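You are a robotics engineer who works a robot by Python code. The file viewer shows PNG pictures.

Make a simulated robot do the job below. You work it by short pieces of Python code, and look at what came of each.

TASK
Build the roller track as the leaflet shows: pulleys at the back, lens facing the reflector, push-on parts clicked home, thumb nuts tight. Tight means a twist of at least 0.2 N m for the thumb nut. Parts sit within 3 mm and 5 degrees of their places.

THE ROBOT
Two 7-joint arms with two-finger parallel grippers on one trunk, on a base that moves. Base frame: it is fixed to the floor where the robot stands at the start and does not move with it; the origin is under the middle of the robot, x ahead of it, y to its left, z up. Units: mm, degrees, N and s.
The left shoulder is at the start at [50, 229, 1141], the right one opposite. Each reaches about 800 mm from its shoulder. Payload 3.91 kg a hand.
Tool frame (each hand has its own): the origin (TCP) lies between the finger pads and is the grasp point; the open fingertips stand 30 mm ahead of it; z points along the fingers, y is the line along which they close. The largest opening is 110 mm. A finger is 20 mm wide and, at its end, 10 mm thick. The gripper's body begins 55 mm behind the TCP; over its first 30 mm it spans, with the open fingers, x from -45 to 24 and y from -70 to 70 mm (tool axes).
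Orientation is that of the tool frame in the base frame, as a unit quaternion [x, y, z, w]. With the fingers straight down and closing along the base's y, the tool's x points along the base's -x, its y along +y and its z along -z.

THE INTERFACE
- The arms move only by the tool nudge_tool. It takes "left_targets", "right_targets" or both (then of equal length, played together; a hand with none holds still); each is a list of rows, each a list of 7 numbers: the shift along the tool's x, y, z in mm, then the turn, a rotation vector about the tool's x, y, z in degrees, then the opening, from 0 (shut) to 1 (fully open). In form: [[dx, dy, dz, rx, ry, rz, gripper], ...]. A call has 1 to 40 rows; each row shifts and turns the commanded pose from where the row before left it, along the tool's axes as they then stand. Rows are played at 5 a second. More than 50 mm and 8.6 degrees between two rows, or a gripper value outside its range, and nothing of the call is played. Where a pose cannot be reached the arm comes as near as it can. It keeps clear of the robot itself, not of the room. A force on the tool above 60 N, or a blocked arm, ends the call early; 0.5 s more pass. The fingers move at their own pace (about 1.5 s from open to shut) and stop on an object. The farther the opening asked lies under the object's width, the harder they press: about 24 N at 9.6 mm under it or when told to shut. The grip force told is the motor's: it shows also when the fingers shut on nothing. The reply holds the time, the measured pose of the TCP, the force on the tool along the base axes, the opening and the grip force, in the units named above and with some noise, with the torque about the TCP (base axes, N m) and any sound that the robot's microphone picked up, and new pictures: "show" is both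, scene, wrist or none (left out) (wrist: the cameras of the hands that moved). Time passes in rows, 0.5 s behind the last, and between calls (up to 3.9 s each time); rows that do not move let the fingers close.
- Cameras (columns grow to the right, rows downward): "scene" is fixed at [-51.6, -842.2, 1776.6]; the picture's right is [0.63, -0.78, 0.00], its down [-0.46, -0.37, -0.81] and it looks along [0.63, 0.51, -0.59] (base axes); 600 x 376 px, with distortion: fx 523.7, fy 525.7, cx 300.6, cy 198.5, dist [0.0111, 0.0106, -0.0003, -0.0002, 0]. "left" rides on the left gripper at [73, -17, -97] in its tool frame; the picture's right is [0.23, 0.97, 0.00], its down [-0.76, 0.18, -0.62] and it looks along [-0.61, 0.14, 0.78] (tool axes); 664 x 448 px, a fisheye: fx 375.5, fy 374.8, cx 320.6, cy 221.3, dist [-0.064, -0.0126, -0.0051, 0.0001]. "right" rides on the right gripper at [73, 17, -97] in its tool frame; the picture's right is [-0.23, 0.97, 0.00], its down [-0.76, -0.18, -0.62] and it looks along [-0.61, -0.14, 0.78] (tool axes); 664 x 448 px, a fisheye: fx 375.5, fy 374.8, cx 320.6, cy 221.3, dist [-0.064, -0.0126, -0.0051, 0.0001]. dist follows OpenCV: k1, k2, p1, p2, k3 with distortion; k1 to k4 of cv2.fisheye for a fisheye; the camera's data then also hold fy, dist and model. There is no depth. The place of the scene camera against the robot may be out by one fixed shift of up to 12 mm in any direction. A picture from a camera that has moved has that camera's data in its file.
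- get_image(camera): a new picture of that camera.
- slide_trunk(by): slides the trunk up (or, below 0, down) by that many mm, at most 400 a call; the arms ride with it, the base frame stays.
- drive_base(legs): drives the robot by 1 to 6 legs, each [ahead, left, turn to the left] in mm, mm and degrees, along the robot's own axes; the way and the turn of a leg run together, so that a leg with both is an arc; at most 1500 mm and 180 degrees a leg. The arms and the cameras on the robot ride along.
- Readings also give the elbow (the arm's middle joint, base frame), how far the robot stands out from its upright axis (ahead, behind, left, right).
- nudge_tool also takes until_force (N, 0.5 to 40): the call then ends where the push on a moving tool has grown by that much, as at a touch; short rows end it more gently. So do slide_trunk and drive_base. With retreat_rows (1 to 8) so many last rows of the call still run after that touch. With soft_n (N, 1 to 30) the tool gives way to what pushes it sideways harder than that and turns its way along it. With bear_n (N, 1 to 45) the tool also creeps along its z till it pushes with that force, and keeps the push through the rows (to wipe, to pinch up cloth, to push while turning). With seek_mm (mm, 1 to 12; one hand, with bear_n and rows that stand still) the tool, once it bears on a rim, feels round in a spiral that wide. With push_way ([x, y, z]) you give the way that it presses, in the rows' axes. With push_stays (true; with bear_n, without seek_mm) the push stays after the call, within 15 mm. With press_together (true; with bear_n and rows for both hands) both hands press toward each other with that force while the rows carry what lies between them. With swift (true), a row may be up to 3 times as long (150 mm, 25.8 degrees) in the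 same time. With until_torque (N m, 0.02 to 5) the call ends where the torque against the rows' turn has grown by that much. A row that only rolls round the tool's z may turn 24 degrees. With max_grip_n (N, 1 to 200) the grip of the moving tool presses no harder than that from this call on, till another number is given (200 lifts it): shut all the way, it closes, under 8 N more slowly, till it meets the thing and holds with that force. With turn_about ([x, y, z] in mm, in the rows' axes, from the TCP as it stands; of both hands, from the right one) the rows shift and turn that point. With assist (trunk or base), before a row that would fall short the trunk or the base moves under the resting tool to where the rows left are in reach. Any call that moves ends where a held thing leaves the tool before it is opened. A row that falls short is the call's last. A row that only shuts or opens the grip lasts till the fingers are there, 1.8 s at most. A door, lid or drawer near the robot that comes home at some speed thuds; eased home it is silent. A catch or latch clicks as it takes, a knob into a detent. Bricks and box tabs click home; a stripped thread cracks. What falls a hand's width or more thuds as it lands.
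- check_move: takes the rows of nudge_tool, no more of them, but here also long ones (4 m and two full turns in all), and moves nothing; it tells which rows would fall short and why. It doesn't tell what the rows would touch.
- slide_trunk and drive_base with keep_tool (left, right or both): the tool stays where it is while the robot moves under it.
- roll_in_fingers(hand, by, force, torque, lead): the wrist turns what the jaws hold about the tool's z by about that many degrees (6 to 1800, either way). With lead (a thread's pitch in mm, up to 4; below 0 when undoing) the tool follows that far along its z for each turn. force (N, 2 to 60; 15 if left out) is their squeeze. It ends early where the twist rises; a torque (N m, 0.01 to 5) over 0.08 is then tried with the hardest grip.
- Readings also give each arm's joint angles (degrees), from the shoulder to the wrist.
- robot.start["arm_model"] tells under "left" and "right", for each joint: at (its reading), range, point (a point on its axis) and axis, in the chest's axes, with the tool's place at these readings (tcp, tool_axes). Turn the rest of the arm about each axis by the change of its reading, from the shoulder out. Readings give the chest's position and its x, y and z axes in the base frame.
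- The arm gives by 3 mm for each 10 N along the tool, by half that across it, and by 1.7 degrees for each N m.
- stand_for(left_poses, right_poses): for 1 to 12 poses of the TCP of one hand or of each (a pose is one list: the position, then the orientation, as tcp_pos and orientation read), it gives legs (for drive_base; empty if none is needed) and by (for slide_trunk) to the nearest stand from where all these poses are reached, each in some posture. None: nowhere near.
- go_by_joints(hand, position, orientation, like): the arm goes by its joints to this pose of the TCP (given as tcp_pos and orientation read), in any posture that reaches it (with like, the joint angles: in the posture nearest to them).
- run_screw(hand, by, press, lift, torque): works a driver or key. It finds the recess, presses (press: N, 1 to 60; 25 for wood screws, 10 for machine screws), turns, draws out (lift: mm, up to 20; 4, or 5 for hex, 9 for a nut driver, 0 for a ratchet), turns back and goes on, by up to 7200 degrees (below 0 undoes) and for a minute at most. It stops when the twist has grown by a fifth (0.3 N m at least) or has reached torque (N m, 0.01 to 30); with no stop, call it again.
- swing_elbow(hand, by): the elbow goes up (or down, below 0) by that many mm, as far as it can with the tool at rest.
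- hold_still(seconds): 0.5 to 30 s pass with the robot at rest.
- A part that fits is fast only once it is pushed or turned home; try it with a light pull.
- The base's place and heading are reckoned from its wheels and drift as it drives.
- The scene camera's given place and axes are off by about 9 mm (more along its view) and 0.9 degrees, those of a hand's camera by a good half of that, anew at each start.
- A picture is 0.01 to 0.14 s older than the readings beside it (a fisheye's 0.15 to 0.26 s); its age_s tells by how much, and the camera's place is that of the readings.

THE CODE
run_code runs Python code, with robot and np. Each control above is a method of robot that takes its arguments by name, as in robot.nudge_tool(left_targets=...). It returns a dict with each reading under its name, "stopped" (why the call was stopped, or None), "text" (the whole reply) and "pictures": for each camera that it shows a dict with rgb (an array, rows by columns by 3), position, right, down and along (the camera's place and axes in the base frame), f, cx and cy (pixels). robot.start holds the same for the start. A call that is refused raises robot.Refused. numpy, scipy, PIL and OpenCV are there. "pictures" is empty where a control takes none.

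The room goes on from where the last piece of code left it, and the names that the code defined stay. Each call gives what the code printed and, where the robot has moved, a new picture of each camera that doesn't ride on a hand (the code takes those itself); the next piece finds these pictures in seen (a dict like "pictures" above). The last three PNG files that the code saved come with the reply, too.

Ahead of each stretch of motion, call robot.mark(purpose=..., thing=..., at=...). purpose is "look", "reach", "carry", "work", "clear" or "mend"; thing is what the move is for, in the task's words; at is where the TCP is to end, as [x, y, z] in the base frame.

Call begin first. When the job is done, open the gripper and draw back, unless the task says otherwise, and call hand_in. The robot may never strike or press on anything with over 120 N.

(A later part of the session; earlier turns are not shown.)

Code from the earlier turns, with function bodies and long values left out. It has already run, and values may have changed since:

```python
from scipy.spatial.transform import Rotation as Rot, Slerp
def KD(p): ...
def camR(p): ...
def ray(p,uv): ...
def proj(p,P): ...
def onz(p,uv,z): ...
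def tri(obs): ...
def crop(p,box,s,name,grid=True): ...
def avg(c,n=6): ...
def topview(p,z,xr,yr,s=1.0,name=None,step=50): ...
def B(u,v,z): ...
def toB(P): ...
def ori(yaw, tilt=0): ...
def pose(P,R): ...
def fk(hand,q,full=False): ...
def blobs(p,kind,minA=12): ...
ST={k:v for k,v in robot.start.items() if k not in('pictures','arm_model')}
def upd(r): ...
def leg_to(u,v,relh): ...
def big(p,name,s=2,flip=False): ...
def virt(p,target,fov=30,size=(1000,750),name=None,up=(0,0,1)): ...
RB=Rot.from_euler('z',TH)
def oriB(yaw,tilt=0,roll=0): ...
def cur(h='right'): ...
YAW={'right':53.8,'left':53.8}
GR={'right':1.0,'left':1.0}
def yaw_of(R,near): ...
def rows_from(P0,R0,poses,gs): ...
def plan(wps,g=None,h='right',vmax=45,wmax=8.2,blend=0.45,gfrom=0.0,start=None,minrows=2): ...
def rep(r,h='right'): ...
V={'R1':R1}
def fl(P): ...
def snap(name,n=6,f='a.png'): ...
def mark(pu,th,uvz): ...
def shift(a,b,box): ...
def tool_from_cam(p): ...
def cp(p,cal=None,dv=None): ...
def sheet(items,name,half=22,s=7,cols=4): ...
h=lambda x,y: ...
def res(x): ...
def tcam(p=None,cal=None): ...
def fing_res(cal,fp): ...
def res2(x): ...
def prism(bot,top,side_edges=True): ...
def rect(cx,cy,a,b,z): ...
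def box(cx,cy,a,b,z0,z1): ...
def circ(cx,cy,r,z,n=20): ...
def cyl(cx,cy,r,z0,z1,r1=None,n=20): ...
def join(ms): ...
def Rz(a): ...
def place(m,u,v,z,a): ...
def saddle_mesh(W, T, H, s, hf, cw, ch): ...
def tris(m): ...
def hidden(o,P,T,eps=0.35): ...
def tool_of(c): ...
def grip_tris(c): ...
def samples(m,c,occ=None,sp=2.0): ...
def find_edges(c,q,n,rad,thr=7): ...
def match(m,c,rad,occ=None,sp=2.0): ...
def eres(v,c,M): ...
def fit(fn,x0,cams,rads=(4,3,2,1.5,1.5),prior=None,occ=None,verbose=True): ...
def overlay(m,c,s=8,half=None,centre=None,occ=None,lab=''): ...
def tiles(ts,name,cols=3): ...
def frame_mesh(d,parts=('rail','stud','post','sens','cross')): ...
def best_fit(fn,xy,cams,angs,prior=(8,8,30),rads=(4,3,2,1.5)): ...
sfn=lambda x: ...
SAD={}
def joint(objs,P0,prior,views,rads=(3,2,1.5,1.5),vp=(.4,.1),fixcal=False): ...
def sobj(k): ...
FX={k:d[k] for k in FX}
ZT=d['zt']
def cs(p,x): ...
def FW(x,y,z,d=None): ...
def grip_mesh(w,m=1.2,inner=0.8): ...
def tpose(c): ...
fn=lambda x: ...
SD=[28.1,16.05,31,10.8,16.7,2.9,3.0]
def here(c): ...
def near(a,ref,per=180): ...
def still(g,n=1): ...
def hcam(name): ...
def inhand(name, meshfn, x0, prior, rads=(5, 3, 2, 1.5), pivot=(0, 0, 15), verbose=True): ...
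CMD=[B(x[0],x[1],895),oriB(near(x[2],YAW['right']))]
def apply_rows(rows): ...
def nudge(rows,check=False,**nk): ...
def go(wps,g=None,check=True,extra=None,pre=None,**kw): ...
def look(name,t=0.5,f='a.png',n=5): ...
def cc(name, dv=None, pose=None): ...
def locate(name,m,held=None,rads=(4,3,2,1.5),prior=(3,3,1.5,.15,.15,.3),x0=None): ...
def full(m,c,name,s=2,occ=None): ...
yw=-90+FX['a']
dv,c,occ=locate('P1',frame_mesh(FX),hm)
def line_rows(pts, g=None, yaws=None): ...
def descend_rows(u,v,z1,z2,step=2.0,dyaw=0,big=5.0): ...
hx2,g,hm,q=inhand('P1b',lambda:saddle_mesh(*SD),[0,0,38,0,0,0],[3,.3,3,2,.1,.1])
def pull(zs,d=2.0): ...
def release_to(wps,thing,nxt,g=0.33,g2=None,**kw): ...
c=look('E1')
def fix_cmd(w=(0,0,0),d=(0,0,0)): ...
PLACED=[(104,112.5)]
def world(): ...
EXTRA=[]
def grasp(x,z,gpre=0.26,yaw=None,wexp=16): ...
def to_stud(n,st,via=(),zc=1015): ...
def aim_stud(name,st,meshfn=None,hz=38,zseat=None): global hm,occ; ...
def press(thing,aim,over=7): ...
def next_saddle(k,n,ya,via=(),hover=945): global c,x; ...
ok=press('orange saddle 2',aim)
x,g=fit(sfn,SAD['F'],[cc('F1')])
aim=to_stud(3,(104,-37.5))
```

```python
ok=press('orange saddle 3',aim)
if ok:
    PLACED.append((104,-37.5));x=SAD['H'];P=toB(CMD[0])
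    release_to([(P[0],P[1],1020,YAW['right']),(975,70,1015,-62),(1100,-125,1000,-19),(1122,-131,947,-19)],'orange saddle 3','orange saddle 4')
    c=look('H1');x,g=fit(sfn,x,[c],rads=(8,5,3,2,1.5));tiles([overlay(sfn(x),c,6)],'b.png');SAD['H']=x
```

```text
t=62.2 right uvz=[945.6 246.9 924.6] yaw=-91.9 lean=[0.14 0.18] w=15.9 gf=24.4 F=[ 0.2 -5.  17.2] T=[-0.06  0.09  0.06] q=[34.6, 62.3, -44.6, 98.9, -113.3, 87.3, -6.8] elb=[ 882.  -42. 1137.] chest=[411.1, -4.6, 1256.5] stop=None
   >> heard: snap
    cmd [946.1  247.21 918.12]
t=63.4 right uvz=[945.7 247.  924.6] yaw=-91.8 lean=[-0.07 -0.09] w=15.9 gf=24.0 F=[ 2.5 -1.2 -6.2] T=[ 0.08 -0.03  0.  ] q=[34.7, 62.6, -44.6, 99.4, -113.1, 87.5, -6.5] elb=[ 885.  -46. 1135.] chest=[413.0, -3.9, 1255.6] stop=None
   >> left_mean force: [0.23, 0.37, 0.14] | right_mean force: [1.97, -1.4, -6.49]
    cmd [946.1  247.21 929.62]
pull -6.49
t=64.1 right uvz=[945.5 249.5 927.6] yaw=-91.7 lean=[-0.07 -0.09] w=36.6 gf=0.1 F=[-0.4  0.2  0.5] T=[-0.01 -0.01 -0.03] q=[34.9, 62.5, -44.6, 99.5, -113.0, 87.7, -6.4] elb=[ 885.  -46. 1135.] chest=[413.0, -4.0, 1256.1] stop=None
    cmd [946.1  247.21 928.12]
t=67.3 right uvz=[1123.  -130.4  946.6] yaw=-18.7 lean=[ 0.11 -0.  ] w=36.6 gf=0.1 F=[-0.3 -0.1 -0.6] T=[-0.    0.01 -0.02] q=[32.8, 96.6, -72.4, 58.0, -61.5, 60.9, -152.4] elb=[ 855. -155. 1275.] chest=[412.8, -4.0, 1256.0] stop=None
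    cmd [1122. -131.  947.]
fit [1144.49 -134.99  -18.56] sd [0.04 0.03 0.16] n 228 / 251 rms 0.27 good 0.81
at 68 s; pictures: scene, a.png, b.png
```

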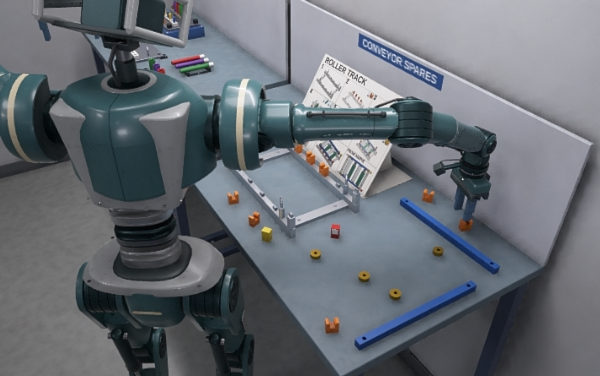

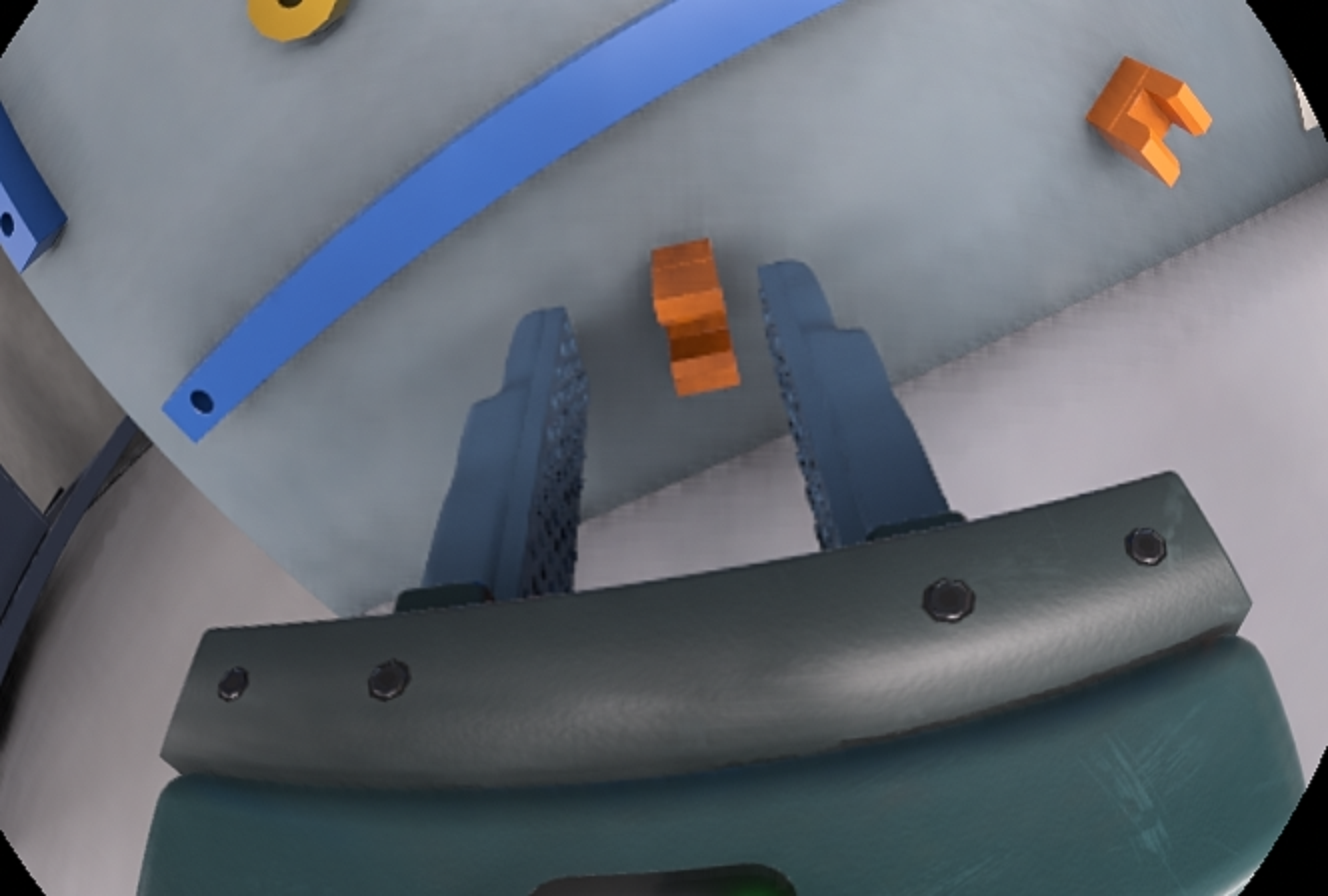

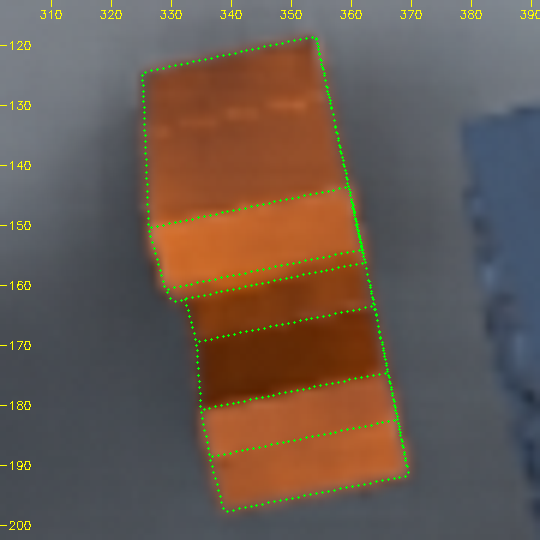

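```python
w=onz(c,[h(585,522),h(785,433),h(900,385),h(1320,180)],ZT);print(w)
xg,_=fit(sfn,SAD['G'],[c],rads=(5,3,2,1.5));SAD['G']=xg
assert w[1,0]-x[0]>57
ya=x[2];e=np.array([np.cos(np.radians(ya)),np.sin(np.radians(ya))]);t=x[:2]-1.5*e
r=go([(t[0],t[1],915,ya),(t[0],t[1],895,ya)],g=0.28,vmax=20,until_force=6)
assert not r['stopped']
r=nudge(still(0,2));assert abs(r['right_grip_width']-16)<2
def to_stud(n,st,via=None,zc=1015):
    T=FW(st[0],st[1],0);P=toB(CMD[0]);yw=near(-90+FX['a'],YAW['right']) if len(st)<3 else st[2]+FX['a']
    mark('carry',f'orange saddle {n} to the '+('back' if st[0]>0 else 'front')+' rail',(T[0],T[1],924.5))
    go((via or [(P[0],P[1],985,YAW['right'])])+[(T[0],T[1],zc,yw),(T[0],T[1],962,yw)])
    return aim_stud(f'P{n}',st)
aim=to_stud(4,(104,-112.5),via=[(t[0]-20,t[1]+6,1000,ya),(960,70,1022,-70)],zc=1022)
```

```text
[[1203.39 -211.95  856.96]
 [1205.33 -135.05  856.96]
 [1208.15  -94.44  856.96]
 [1216.06  125.58  856.96]]
fit [1151.06   12.6   119.96] sd [0.04 0.04 0.22] n 217 / 219 rms 0.27 good 0.90
t=70.6 right uvz=[1143.3 -133.9  894.3] yaw=-18.2 lean=[0.23 0.  ] w=30.9 gf=0.0 F=[ 0.2  0.8 -0.3] T=[-0.01  0.02  0.02] q=[31.9, 84.5, -71.7, 40.8, -60.8, 61.4, -160.0] elb=[ 873. -126. 1219.] chest=[412.9, -4.0, 1256.0] stop=None
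    cmd [1143.07 -134.51  895.  ]
t=71.5 right uvz=[1143.2 -133.9  894.3] yaw=-18.2 lean=[0.23 0.  ] w=16.0 gf=23.9 F=[1.1 0.3 0.5] T=[-0.04 -0.03  0.03] q=[31.9, 84.5, -71.7, 40.8, -60.8, 61.4, -160.0] elb=[ 873. -126. 1219.] chest=[412.8, -4.0, 1256.0] stop=None
   >> left_mean force: [0.26, 0.12, 0.05] | right_mean force: [-0.49, -0.32, 0.24]
    cmd [1143.07 -134.51  895.  ]
t=74.8 right uvz=[945.3 173.7 959.8] yaw=-91.7 lean=[-0.16 -0.02] w=16.0 gf=24.1 F=[ 0.2  0.5 -0.9] T=[-0.02  0.02  0.01] q=[24.9, 80.5, -39.0, 110.4, -102.8, 80.4, -7.8] elb=[ 875. -115. 1205.] chest=[412.9, -3.9, 1256.1] stop=None
    cmd [944.38 172.87 962.  ]
fit [-1.53  0.23 42.72  0.02  0.02 -0.  ] sd [0.22 0.05 0.36 0.43 0.06 0.02] n 89 / 205 rms 0.42 good 0.34
locate [ 0.23 -0.19 -1.64  0.    0.07  0.28] sd [0.11 0.11 0.27 0.07 0.07 0.04] n 439 / 479 rms 0.33 good 0.77
aim [944.05 174.59 930.8   -0.28] shift [-0.33  1.72]
at 75 s; pictures: scene, a.png, b.png
```

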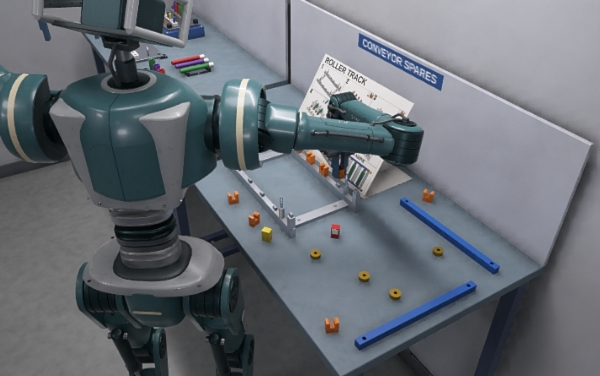

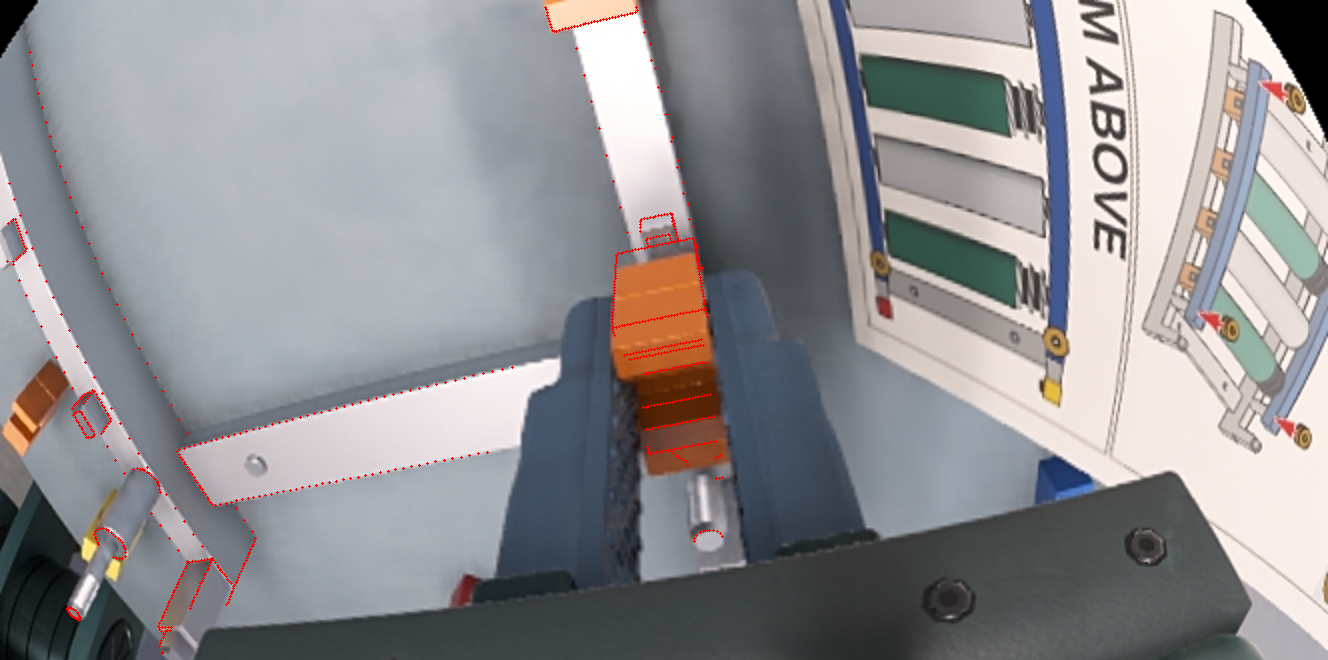

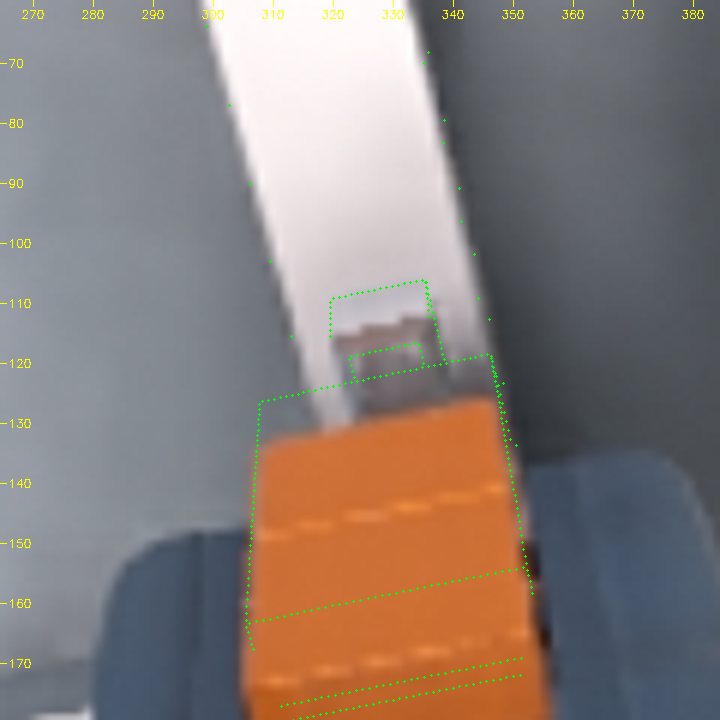

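```python
def aim_stud(name,st,meshfn=None,hz=38,zseat=None,new=True,xs=np.arange(-4,4.1,1)):
    global hm,occ,HX
    if new: look(name)
    zseat=zseat or FX['rh'];meshfn=meshfn or (lambda:saddle_mesh(*SD))
    rs=[inhand(name,meshfn,[x0,0,hz,0,0,0],[3,.1,1.,2,.05,.02],rads=(3,2,1.5,1.5),verbose=False) for x0 in xs]
    hx,g,hm,q=max(rs,key=lambda r:r[1]);print('in hand',hx,'good %.2f'%g);HX=hx
    W=world();dv,c,occ=locate(name,W,hm);full(join([W,occ]),c,'a.png');tiles([overlay(join([W,occ]),c,5,85,np.array([325,160]))],'b.png')
    P,Rt=tool_of(c);foot=P+Rt@hx[:3];dn=Rot.from_rotvec(np.radians(dv[3:])).apply([0,0,-1]);land=foot+dn*(foot[2]-zseat-8)
    T=FW(st[0],st[1],zseat);Pc=toB(CMD[0]);a=np.degrees(np.arctan2(Rt[1,1],Rt[0,1]))
    aim=np.r_[Pc[:2]+T[:2]-land[:2],Pc[2]+zseat-foot[2],near(FX['a']-a,0,90)];print('aim',aim,'shift',aim[:2]-Pc[:2]);return aim
aim=aim_stud('P4',(104,-112.5),new=False)
```

```text
in hand [-1.96  0.06 36.76  0.71  0.02 -0.  ] good 0.74
locate [ 0.22 -0.19 -1.67 -0.    0.08  0.28] sd [0.11 0.11 0.26 0.07 0.07 0.04] n 445 / 485 rms 0.33 good 0.77
aim [944.24 175.02 924.87  -0.28] shift [-0.13  2.15]
at 75 s; pictures: a.png, b.png
```

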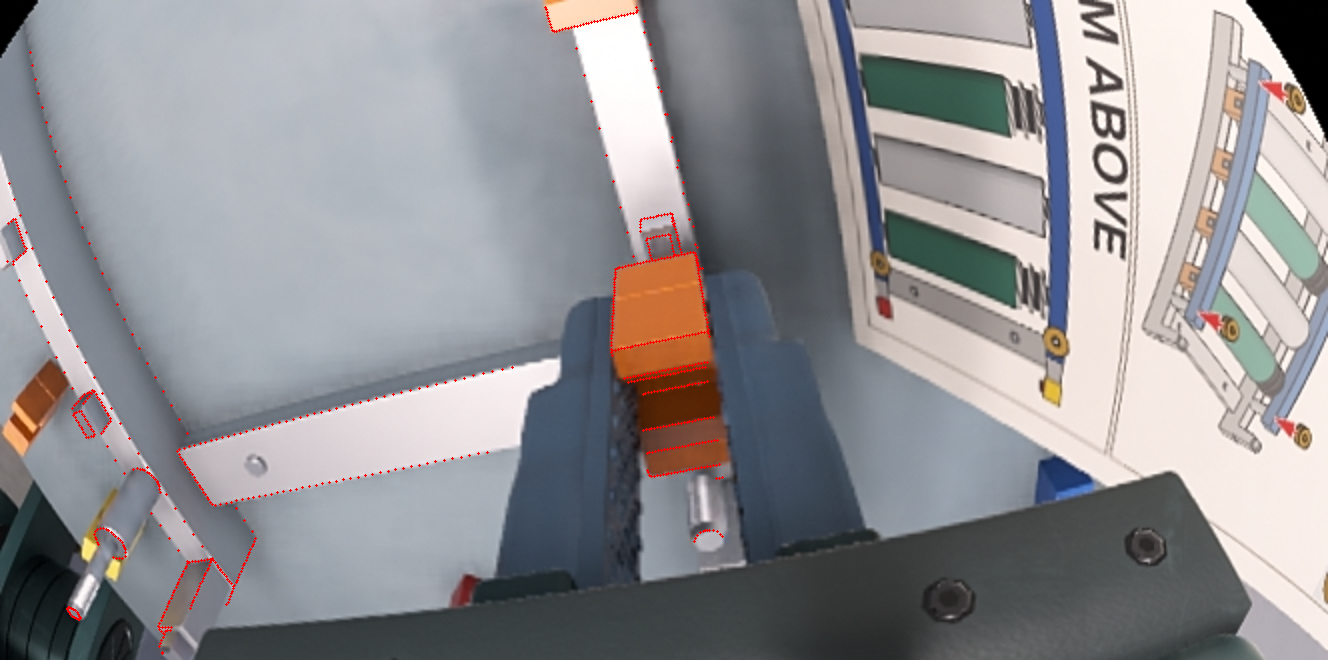

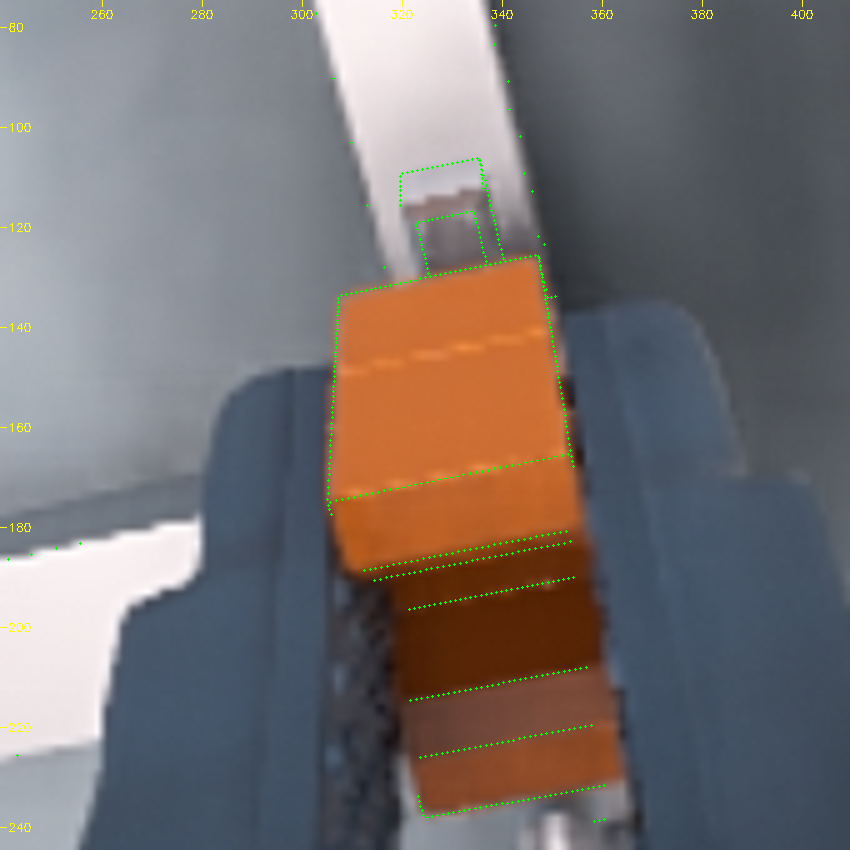

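```python
def plan(wps,g=None,h='right',vmax=45,wmax=8.2,blend=0.45,gfrom=0.0,start=None,minrows=2,dmax=80):
    P0,R0_=start if start else cur(h);y0=yaw_of(R0_,YAW[h]);up=R0_.inv().apply([0,0,1]);t0=np.degrees(np.arctan2(-up[0],-up[2]))
    W=np.array([list(toB(P0))+[y0,t0]]+[(list(w)+[0])[:5] for w in wps],float)
    pts=[W[0]]
    for i in range(1,len(W)-1):
        la=np.linalg.norm(W[i,:3]-W[i-1,:3]);lb=np.linalg.norm(W[i+1,:3]-W[i,:3]);d=min(blend*la,blend*lb,dmax)
        a=W[i]+(W[i-1]-W[i])*d/max(la,1e-6);b=W[i]+(W[i+1]-W[i])*d/max(lb,1e-6)
        for t in np.linspace(0,1,9): pts.append((1-t)**2*a+2*t*(1-t)*W[i]+t*t*b)
    pts.append(W[-1]);pts=np.array(pts);d=np.diff(pts,axis=0)
    c=np.r_[0,np.cumsum(np.maximum(np.linalg.norm(d[:,:3],axis=1)/vmax,np.hypot(d[:,3],d[:,4])/wmax)+1e-9)]
    n=minrows
    while True:
        k=np.arange(n);w=np.minimum(1,np.minimum((k+1)/2.5,(n-k)/3.0))
        if w.sum()>=c[-1]: break
        n+=1
    s=np.cumsum(w)/w.sum()
    Q=np.array([np.interp(s*c[-1],c,pts[:,j]) for j in range(5)]).T
    res=(oriB(y0,t0).inv()*R0_).as_rotvec()
    poses=[(B(*q[:3]),oriB(q[3],q[4])*Rot.from_rotvec(res*(1-si))) for q,si in zip(Q,s)]
    g1=GR[h] if g is None else g
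    gs=[g1 if si>=gfrom else GR[h] for si in s]
    return rows_from(P0,R0_,poses,gs),W[-1,3],g1,poses[-1]
ok=press('orange saddle 4',aim)
if ok:
    PLACED.append((104,-112.5));x=SAD['G'];P=toB(CMD[0]);fix_cmd((0,0,.15),(0,0,-.8))
    release_to([(P[0],P[1],1025,YAW['right']),(945,20,1020,-160),(1050,-10,1000,-232,-6),(1126,8,947,-240,-8)],'orange saddle 4','orange saddle 5')
    c=look('G1');x,g=fit(sfn,x,[c],rads=(6,4,3,2,1.5));tiles([overlay(sfn(x),c,6)],'b.png');SAD['G']=x
    Sn=avg('scene',4);crop(Sn,(370,70,490,215),7,'c.png')
```

```text
t=78.3 right uvz=[945.3 176.1 923.5] yaw=-92.3 lean=[ 0.09 -0.07] w=16.0 gf=24.6 F=[ 0.5 -3.8 17.3] T=[-0.12  0.07  0.01] q=[25.4, 77.6, -44.3, 107.3, -106.6, 76.4, -7.3] elb=[ 878. -109. 1194.] chest=[411.6, -6.0, 1256.3] stop=None
   >> heard: snap
    cmd [944.24 175.02 917.87]
t=79.6 right uvz=[945.5 176.  923.5] yaw=-92.3 lean=[ 0.02 -0.16] w=16.0 gf=24.3 F=[ 2.8  0.8 -8.9] T=[ 0.03 -0.12  0.02] q=[25.4, 77.9, -44.2, 107.8, -106.4, 76.5, -7.1] elb=[ 878. -108. 1190.] chest=[413.0, -4.8, 1255.1] stop=None
   >> left_mean force: [0.37, -0.24, 0.15] | right_mean force: [2.19, -1.26, -8.67]
    cmd [944.24 175.02 929.37]
pull -8.67
t=80.3 right uvz=[943.6 176.5 926.5] yaw=-92.3 lean=[-0.07 -0.09] w=36.9 gf=0.0 F=[0.9 0.4 0.2] T=[-0.01 -0.04 -0.02] q=[25.6, 78.0, -44.0, 108.0, -106.2, 76.8, -7.0] elb=[ 879. -107. 1192.] chest=[413.5, -5.1, 1256.1] stop=None
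    cmd [944.24 175.02 927.07]
t=85.6 right uvz=[1125.6    9.1  946.8] yaw=-240.0 lean=[ 3.88 -6.86] w=36.9 gf=0.1 F=[-0.4  0.5 -0.2] T=[-0.01  0.04  0.03] q=[22.9, 85.2, -40.5, 71.4, -96.8, 73.1, 100.1] elb=[ 874. -128. 1229.] chest=[412.7, -4.6, 1256.1] stop=None
    cmd [1126.    8.  947.]
fit [1149.63   12.93  119.67] sd [0.04 0.04 0.24] n 182 / 209 rms 0.21 good 0.84
at 86 s; pictures: scene, a.png, b.png, c.png
```

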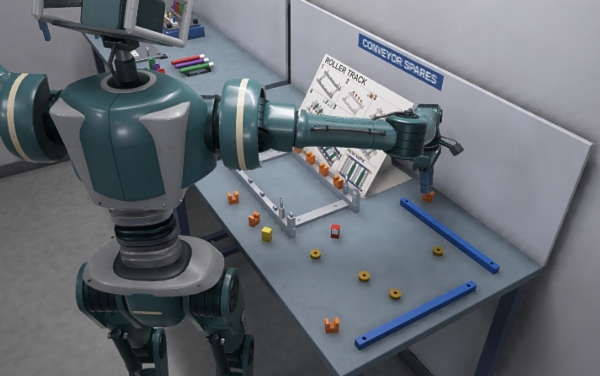

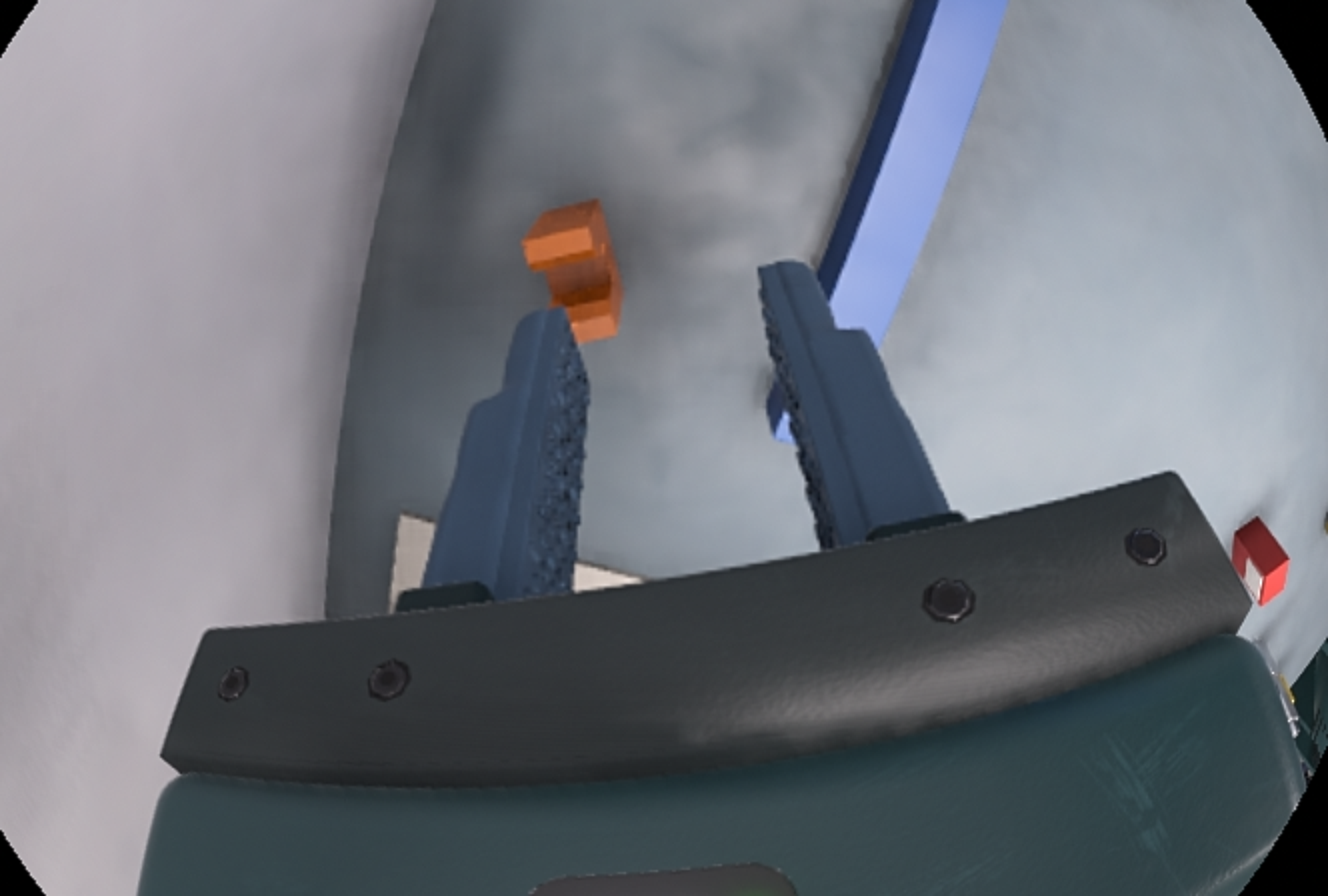

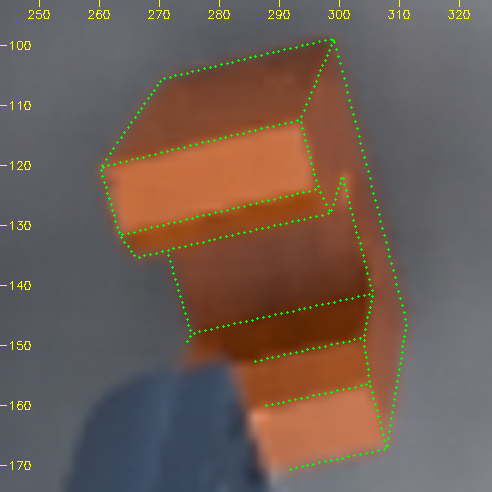

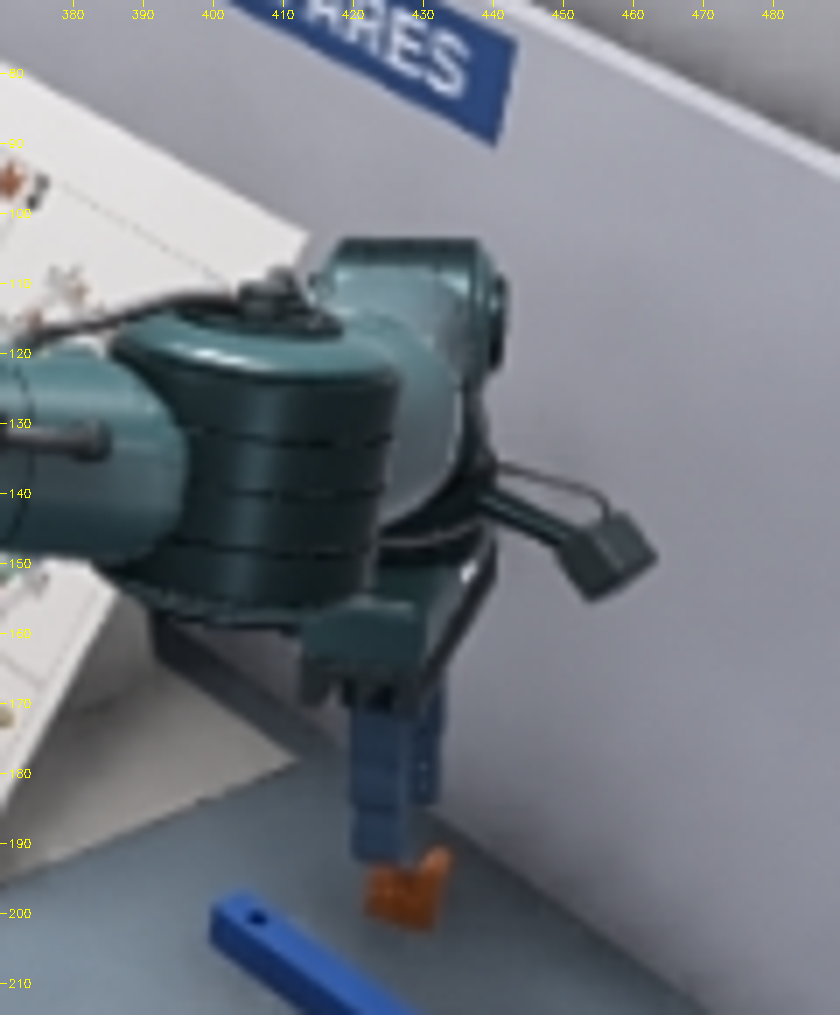

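```python
print(onz(c,[h(433,5),h(365,280),h(328,560)],ZT))
ya=near(x[2],-240);zt=(RB.inv()*oriB(ya,-8)).apply([0,0,1]);t=np.array([x[0],x[1],876.5])-19*zt
r=go([(t[0],t[1],928,ya,-8),(t[0],t[1],t[2],ya,-8)],g=0.28,vmax=20,until_force=6)
assert not r['stopped']
r=nudge(still(0,2));assert abs(r['right_grip_width']-16)<2
def aim_stud(name,st,meshfn=None,hz=38,zseat=None,new=True,xs=np.arange(-4,4.1,1),tilt=0):
    global hm,occ,HX,DV
    if new: look(name)
    zseat=zseat or FX['rh'];meshfn=meshfn or (lambda:saddle_mesh(*SD))
    rs=[inhand(name,meshfn,[x0+19*np.sin(np.radians(tilt)),0,hz,tilt,0,0],[3,.1,1.,2,.05,.02],rads=(3,2,1.5,1.5),verbose=False) for x0 in xs]
    hx,g,hm,q=max(rs,key=lambda r:r[1]);print('in hand',hx,'good %.2f'%g);HX=hx
    W=world();dv,c,occ=locate(name,W,hm,rads=(6,4,3,2,1.5));DV=dv;full(join([W,occ]),c,'a.png');tiles([overlay(join([W,occ]),c,5,85,np.array([325,160]))],'b.png')
    P,Rt=tool_of(c);foot=P+Rt@hx[:3];dn=Rot.from_rotvec(np.radians(dv[3:])).apply([0,0,-1]);land=foot+dn*(foot[2]-zseat-8)
    T=FW(st[0],st[1],zseat);Pc=toB(CMD[0]);a=np.degrees(np.arctan2(Rt[1,1],Rt[0,1]))
    aim=np.r_[Pc[:2]+T[:2]-land[:2],Pc[2]+zseat-foot[2],near(FX['a']-a,0,90)];print('aim',aim,'shift',aim[:2]-Pc[:2]);return aim
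T=FW(-104,112.5,0);mark('carry','orange saddle 5 to the front rail',(T[0],T[1],924.5))
go([(t[0]-8,t[1]-4,935,ya,-8),(1060,-5,1000,-232,-8),(920,20,1020,-180,-8),(T[0],T[1]-2.6,1015,yw,-8),(T[0],T[1]-2.6,960,yw,-8)])
aim=aim_stud('P5',(-104,112.5),tilt=-8)
```

```text
[[1208.29  -46.22  856.96]
 [1210.24   37.41  856.96]
 [1214.42  151.03  856.96]]
t=89.0 right uvz=[1148.4   15.9  894.7] yaw=-240.0 lean=[ 3.88 -6.86] w=30.9 gf=0.1 F=[-0.1 -0.  -0.1] T=[ 0.01  0.01 -0.01] q=[27.8, 73.7, -40.6, 57.2, -104.4, 72.8, 93.8] elb=[ 881.  -92. 1174.] chest=[412.8, -4.6, 1256.2] stop=None
    cmd [1148.32   15.23  895.32]
t=89.7 right uvz=[1148.3   15.9  894.5] yaw=-240.2 lean=[ 3.76 -6.82] w=15.9 gf=24.3 F=[-0.2 -0.7  1.1] T=[ 0.01 -0.02  0.01] q=[27.8, 73.6, -40.6, 57.2, -104.5, 72.8, 94.1] elb=[ 881.  -92. 1174.] chest=[412.8, -4.6, 1256.2] stop=None
   >> left_mean force: [-0.04, 0.07, -0.06] | right_mean force: [0.12, 0.13, 0.3]
    cmd [1148.32   15.23  895.32]
t=94.8 right uvz=[743.8 402.5 960. ] yaw=-91.9 lean=[0.4  7.98] w=15.7 gf=23.9 F=[ 0.3  0.5 -0.4] T=[0.02 0.03 0.01] q=[52.1, 35.7, -64.6, 109.5, -122.3, 93.5, 29.6] elb=[ 868.  108. 1103.] chest=[412.8, -4.7, 1255.7] stop=None
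    cmd [744.18 402.24 960.  ]
in hand [-4.43  0.09 41.18 -8.07  0.01 -0.  ] good 0.70
locate [ 0.41 -0.65 -1.03  0.03  0.04  0.07] sd [0.1  0.08 0.29 0.07 0.08 0.03] n 629 / 650 rms 0.42 good 0.69
aim [743.67 404.11 928.86  -0.07] shift [-0.5   1.87]
at 95 s; pictures: scene, a.png, b.png
```

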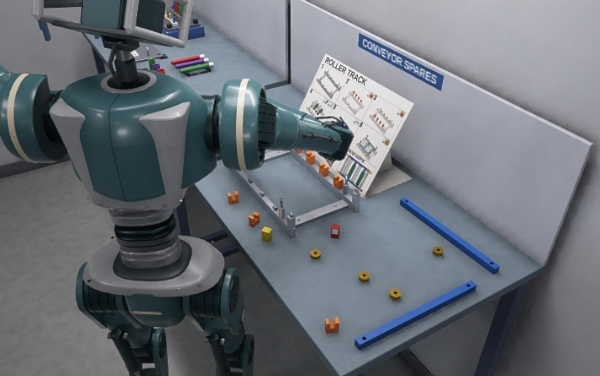

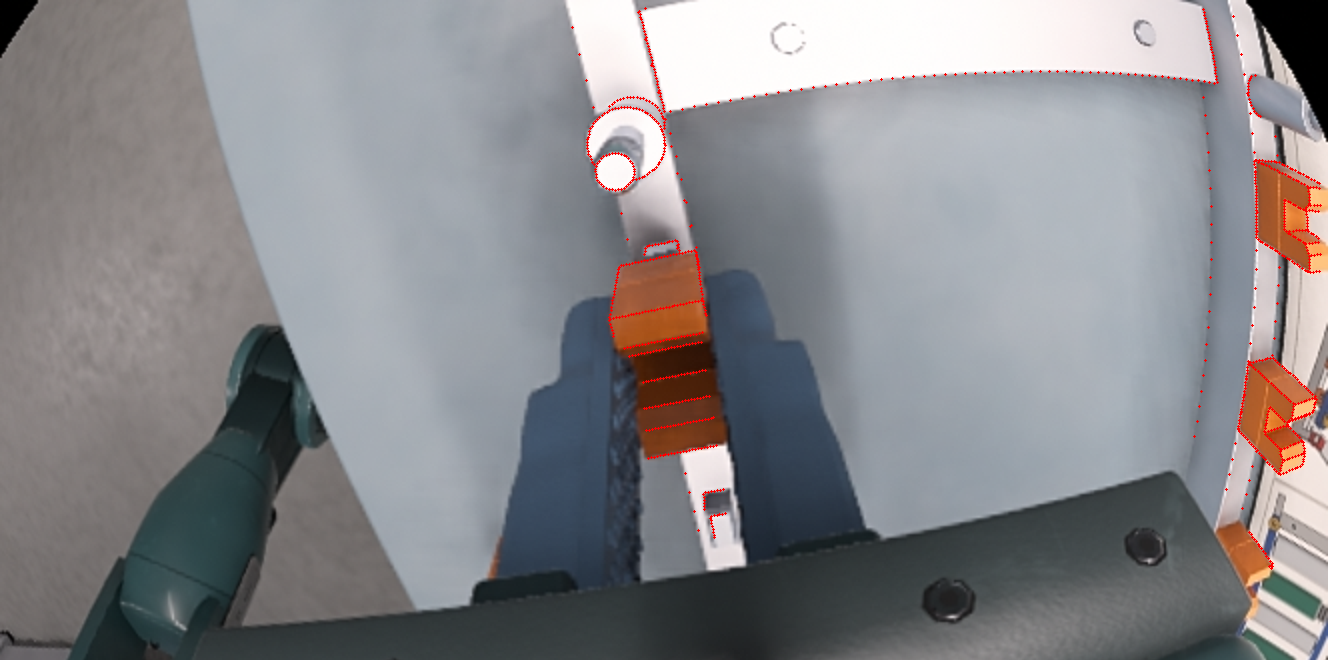

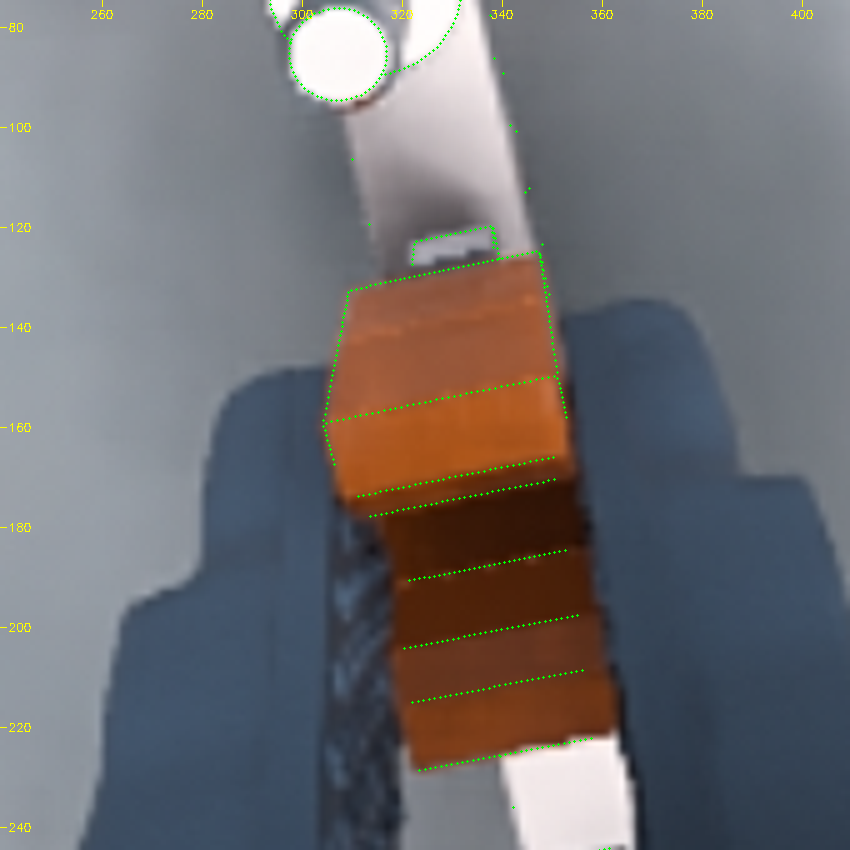

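```python
for z0 in (37,38,39,40,41):
    a,g,_,_=inhand('P5',lambda:saddle_mesh(*SD),[-4.43+.55*(41.2-z0),0,z0,-8,0,0],[3,.3,.01,1,.05,.02],rads=(2,1.5,1.5))
def aim_stud(name,st,meshfn=None,hz=37.8,zseat=None,new=True,xs=np.arange(-4,4.1,1),tilt=0):
    global hm,occ,HX,DV
    if new: look(name)
    zseat=zseat or FX['rh'];meshfn=meshfn or (lambda:saddle_mesh(*SD))
    rs=[inhand(name,meshfn,[x0+19*np.sin(np.radians(tilt)),0,hz,tilt,0,0],[3,.1,.2,1,.05,.02],rads=(3,2,1.5,1.5),verbose=False) for x0 in xs]
    hx,g,hm,q=max(rs,key=lambda r:r[1]-.03*abs(r[0][2]-hz));print('in hand',hx,'good %.2f'%g);HX=hx
    W=world();dv,c,occ=locate(name,W,hm,rads=(6,4,3,2,1.5));DV=dv;full(join([W,occ]),c,'a.png');tiles([overlay(join([W,occ]),c,5,85,np.array([325,160]))],'b.png')
    P,Rt=tool_of(c);foot=P+Rt@hx[:3];dn=Rot.from_rotvec(np.radians(dv[3:])).apply([0,0,-1]);land=foot+dn*(foot[2]-zseat-8)
    T=FW(st[0],st[1],zseat);Pc=toB(CMD[0]);a=np.degrees(np.arctan2(Rt[1,1],Rt[0,1]))
    aim=np.r_[Pc[:2]+T[:2]-land[:2],Pc[2]+zseat-foot[2],near(FX['a']-a,0,90)];print('aim',aim,'shift',aim[:2]-Pc[:2]);return aim
aim=aim_stud('P5',(-104,112.5),tilt=-8,hz=38.3,new=False)
```

```text
fit [-1.41  0.16 37.   -7.2   0.01  0.  ] sd [0.08 0.05 0.01 0.15 0.05 0.02] n 122 / 214 rms 0.37 good 0.50
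fit [-1.8   0.58 38.   -6.92  0.01  0.  ] sd [0.08 0.05 0.01 0.14 0.05 0.02] n 144 / 203 rms 0.46 good 0.53
fit [-3.28  0.34 39.   -8.4   0.02 -0.  ] sd [0.1  0.05 0.01 0.17 0.05 0.02] n 162 / 202 rms 0.50 good 0.55
fit [-3.81  0.21 40.   -8.29  0.01 -0.  ] sd [0.08 0.04 0.01 0.15 0.05 0.02] n 156 / 200 rms 0.37 good 0.63
fit [-4.34  0.12 41.   -8.11  0.   -0.  ] sd [0.07 0.04 0.01 0.14 0.05 0.02] n 152 / 197 rms 0.30 good 0.70
in hand [-4.32  0.11 40.95 -8.12  0.01 -0.  ] good 0.71
locate [ 0.41 -0.65 -1.03  0.03  0.04  0.07] sd [0.1  0.08 0.29 0.07 0.08 0.03] n 629 / 650 rms 0.42 good 0.69
aim [743.65 404.03 928.63  -0.07] shift [-0.53  1.79]
at 95 s; pictures: a.png, b.png
```

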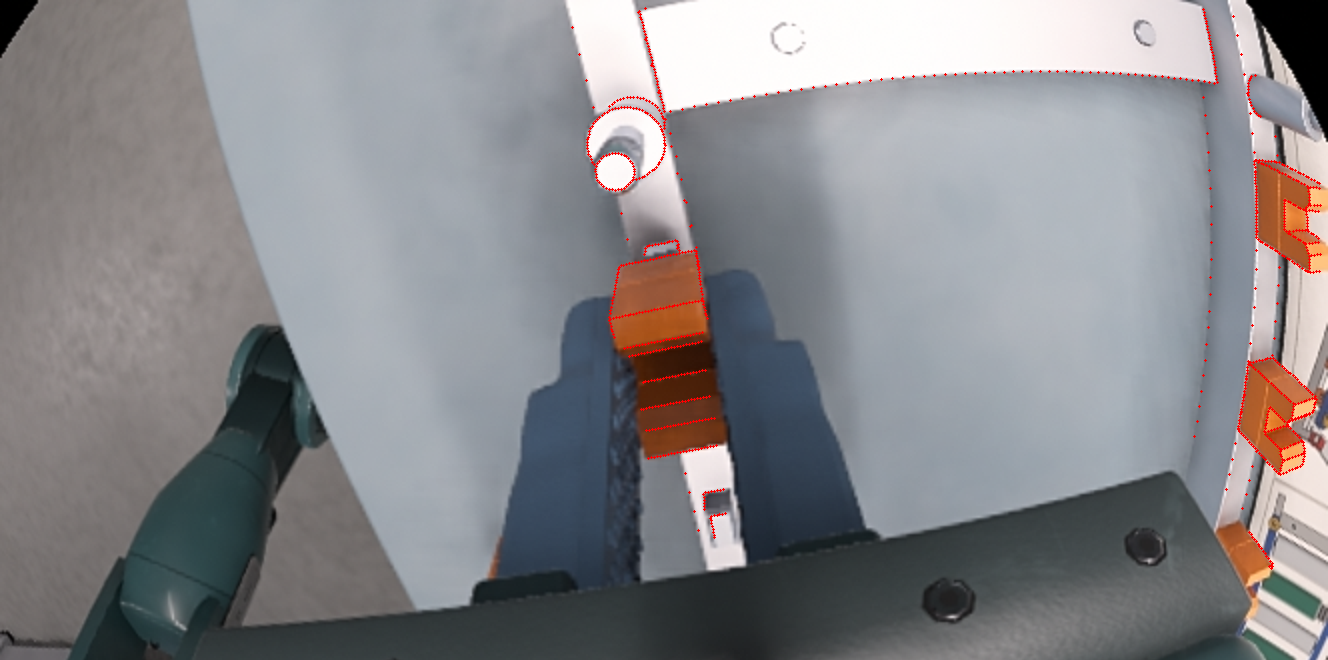

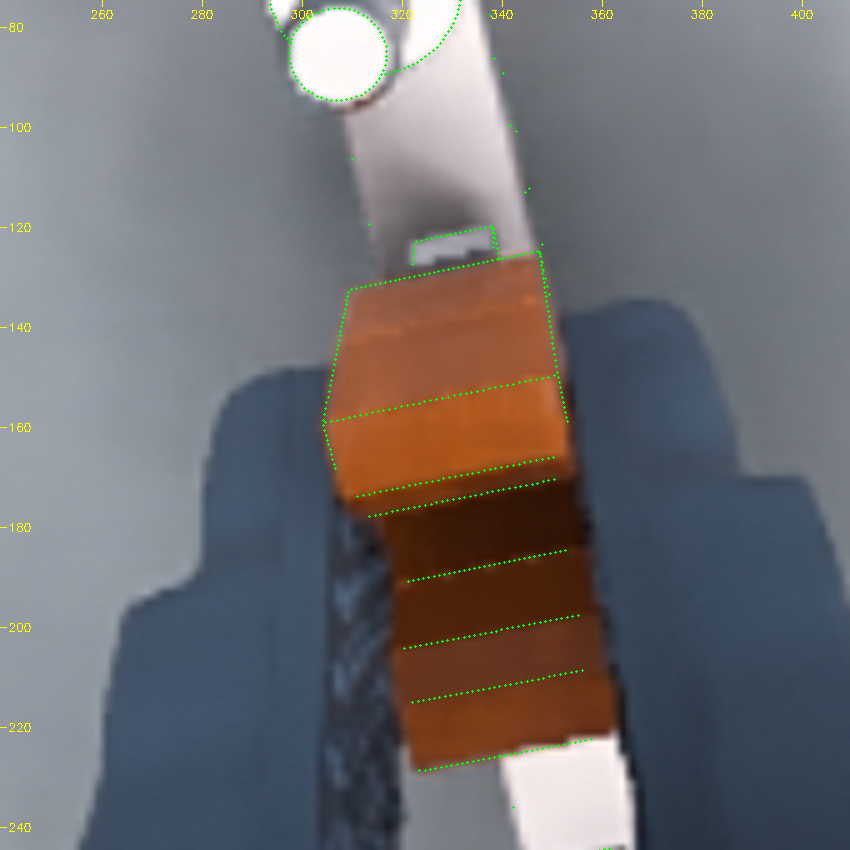

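```python
def press(thing,aim,over=7):
    mark('work','press '+thing+' home',aim[:3]);zs=aim[2];off=CMD[0][2]-ST['right_tcp_pos'][2]
    r=nudge(descend_rows(aim[0],aim[1],zs+12,zs-over,step=2.5,dyaw=aim[3]),until_force=28)
    ok='snap' in r['text'] or 'click' in r['text']
    if not ok or r['stopped']: return False
    z1=r['right_tcp_pos'][2]+off;print('seat',z1,'expected',zs)
    mark('work','check '+thing+' with a light pull',aim[:3]);f=pull(z1,4.5);print('pull',f)
    return f<-2
aim[1]-=.4;aim[2]=927
ok=press('orange saddle 5',aim)
x=SAD['C'];P=toB(CMD[0])
for ya in (x[2],x[2]-180):
    rows,_,_,_=plan([(P[0],P[1],1020,yw,-8),(880,130,1020,yw*.6+ya*.4),(800,-130,990,yw*.2+ya*.8),(x[0]+15,x[1],975,ya),(x[0],x[1],945,ya)],start=tuple(CMD))
    print(ya,len(rows),robot.check_move(right_targets=rows)['text'])
```

```text
t=98.1 right uvz=[742.  402.1 928.6] yaw=-91.9 lean=[0.44 8.23] w=15.7 gf=24.5 F=[ 3.  -6.3 19.6] T=[-0.13  0.08  0.  ] q=[49.5, 35.1, -66.5, 106.6, -125.6, 89.4, 28.4] elb=[ 862.  105. 1092.] chest=[410.5, -5.8, 1255.4] stop=None
   >> heard: snap
    cmd [743.65 403.63 920.  ]
seat 928.4 expected 927.0
t=99.4 right uvz=[742.1 402.2 928.6] yaw=-91.9 lean=[0.32 7.89] w=15.7 gf=24.0 F=[ 0.5 -2.9 -6.1] T=[ 0.1  -0.02  0.02] q=[49.7, 35.2, -66.5, 106.8, -125.3, 89.7, 28.6] elb=[ 861.  100. 1091.] chest=[413.7, -4.5, 1256.2] stop=None
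   >> left_mean force: [-0.21, -0.42, -0.05] | right_mean force: [-1.03, -2.34, -5.17]
    cmd [743.65 403.63 932.9 ]
pull -5.17
-26.886872998875205 21 every row is in reach
-206.88687299887522 21 every row is in reach
at 99 s; pictures: scene
```

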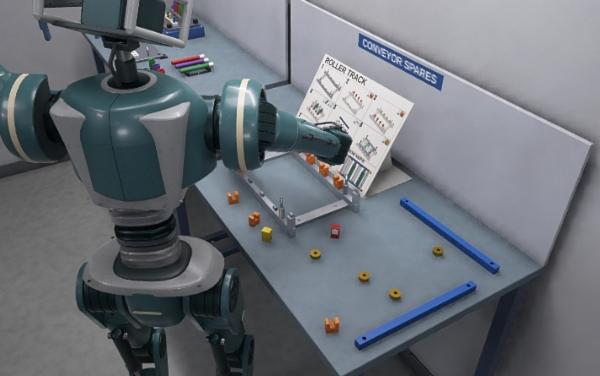

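```python
assert ok;PLACED.append((-104,112.5));ya=x[2]-180
release_to([(P[0],P[1],1020,yw,-8),(880,130,1020,yw*.6+ya*.4),(800,-130,990,yw*.2+ya*.8),(x[0]+15,x[1],975,ya),(x[0],x[1],945,ya)],'orange saddle 5','orange saddle 6')
c=look('C1');x,g=max([fit(sfn,x+[a,b,0],[c],rads=(6,4,3,2,1.5),verbose=False) for a in(-3,0,3) for b in(-3,0,3)],key=lambda r:r[1]);print(x,g);tiles([overlay(sfn(x),c,6)],'b.png');SAD['C']=x
```

```text
t=100.1 right uvz=[742.  403.5 930.2] yaw=-91.9 lean=[0.32 7.89] w=36.6 gf=0.0 F=[ 0.1 -0.2  0.5] T=[0.01 0.   0.01] q=[49.9, 34.9, -66.4, 106.7, -125.1, 90.0, 28.6] elb=[ 860.  105. 1092.] chest=[413.5, -4.3, 1256.4] stop=None
    cmd [743.66 403.84 931.41]
t=105.4 right uvz=[ 643.8 -217.3  945.2] yaw=-206.6 lean=[ 0.11 -0.12] w=36.6 gf=0.0 F=[-0.3  0.  -0.2] T=[-0.01  0.01  0.  ] q=[18.0, 120.9, -146.0, 133.1, -75.3, -31.4, 34.0] elb=[ 791. -176. 1395.] chest=[414.2, -4.4, 1256.5] stop=None
    cmd [ 642.88 -217.97  945.  ]
[ 640.03 -217.71  -26.51] 0.7876447876447876
at 106 s; pictures: scene, a.png, b.png
```

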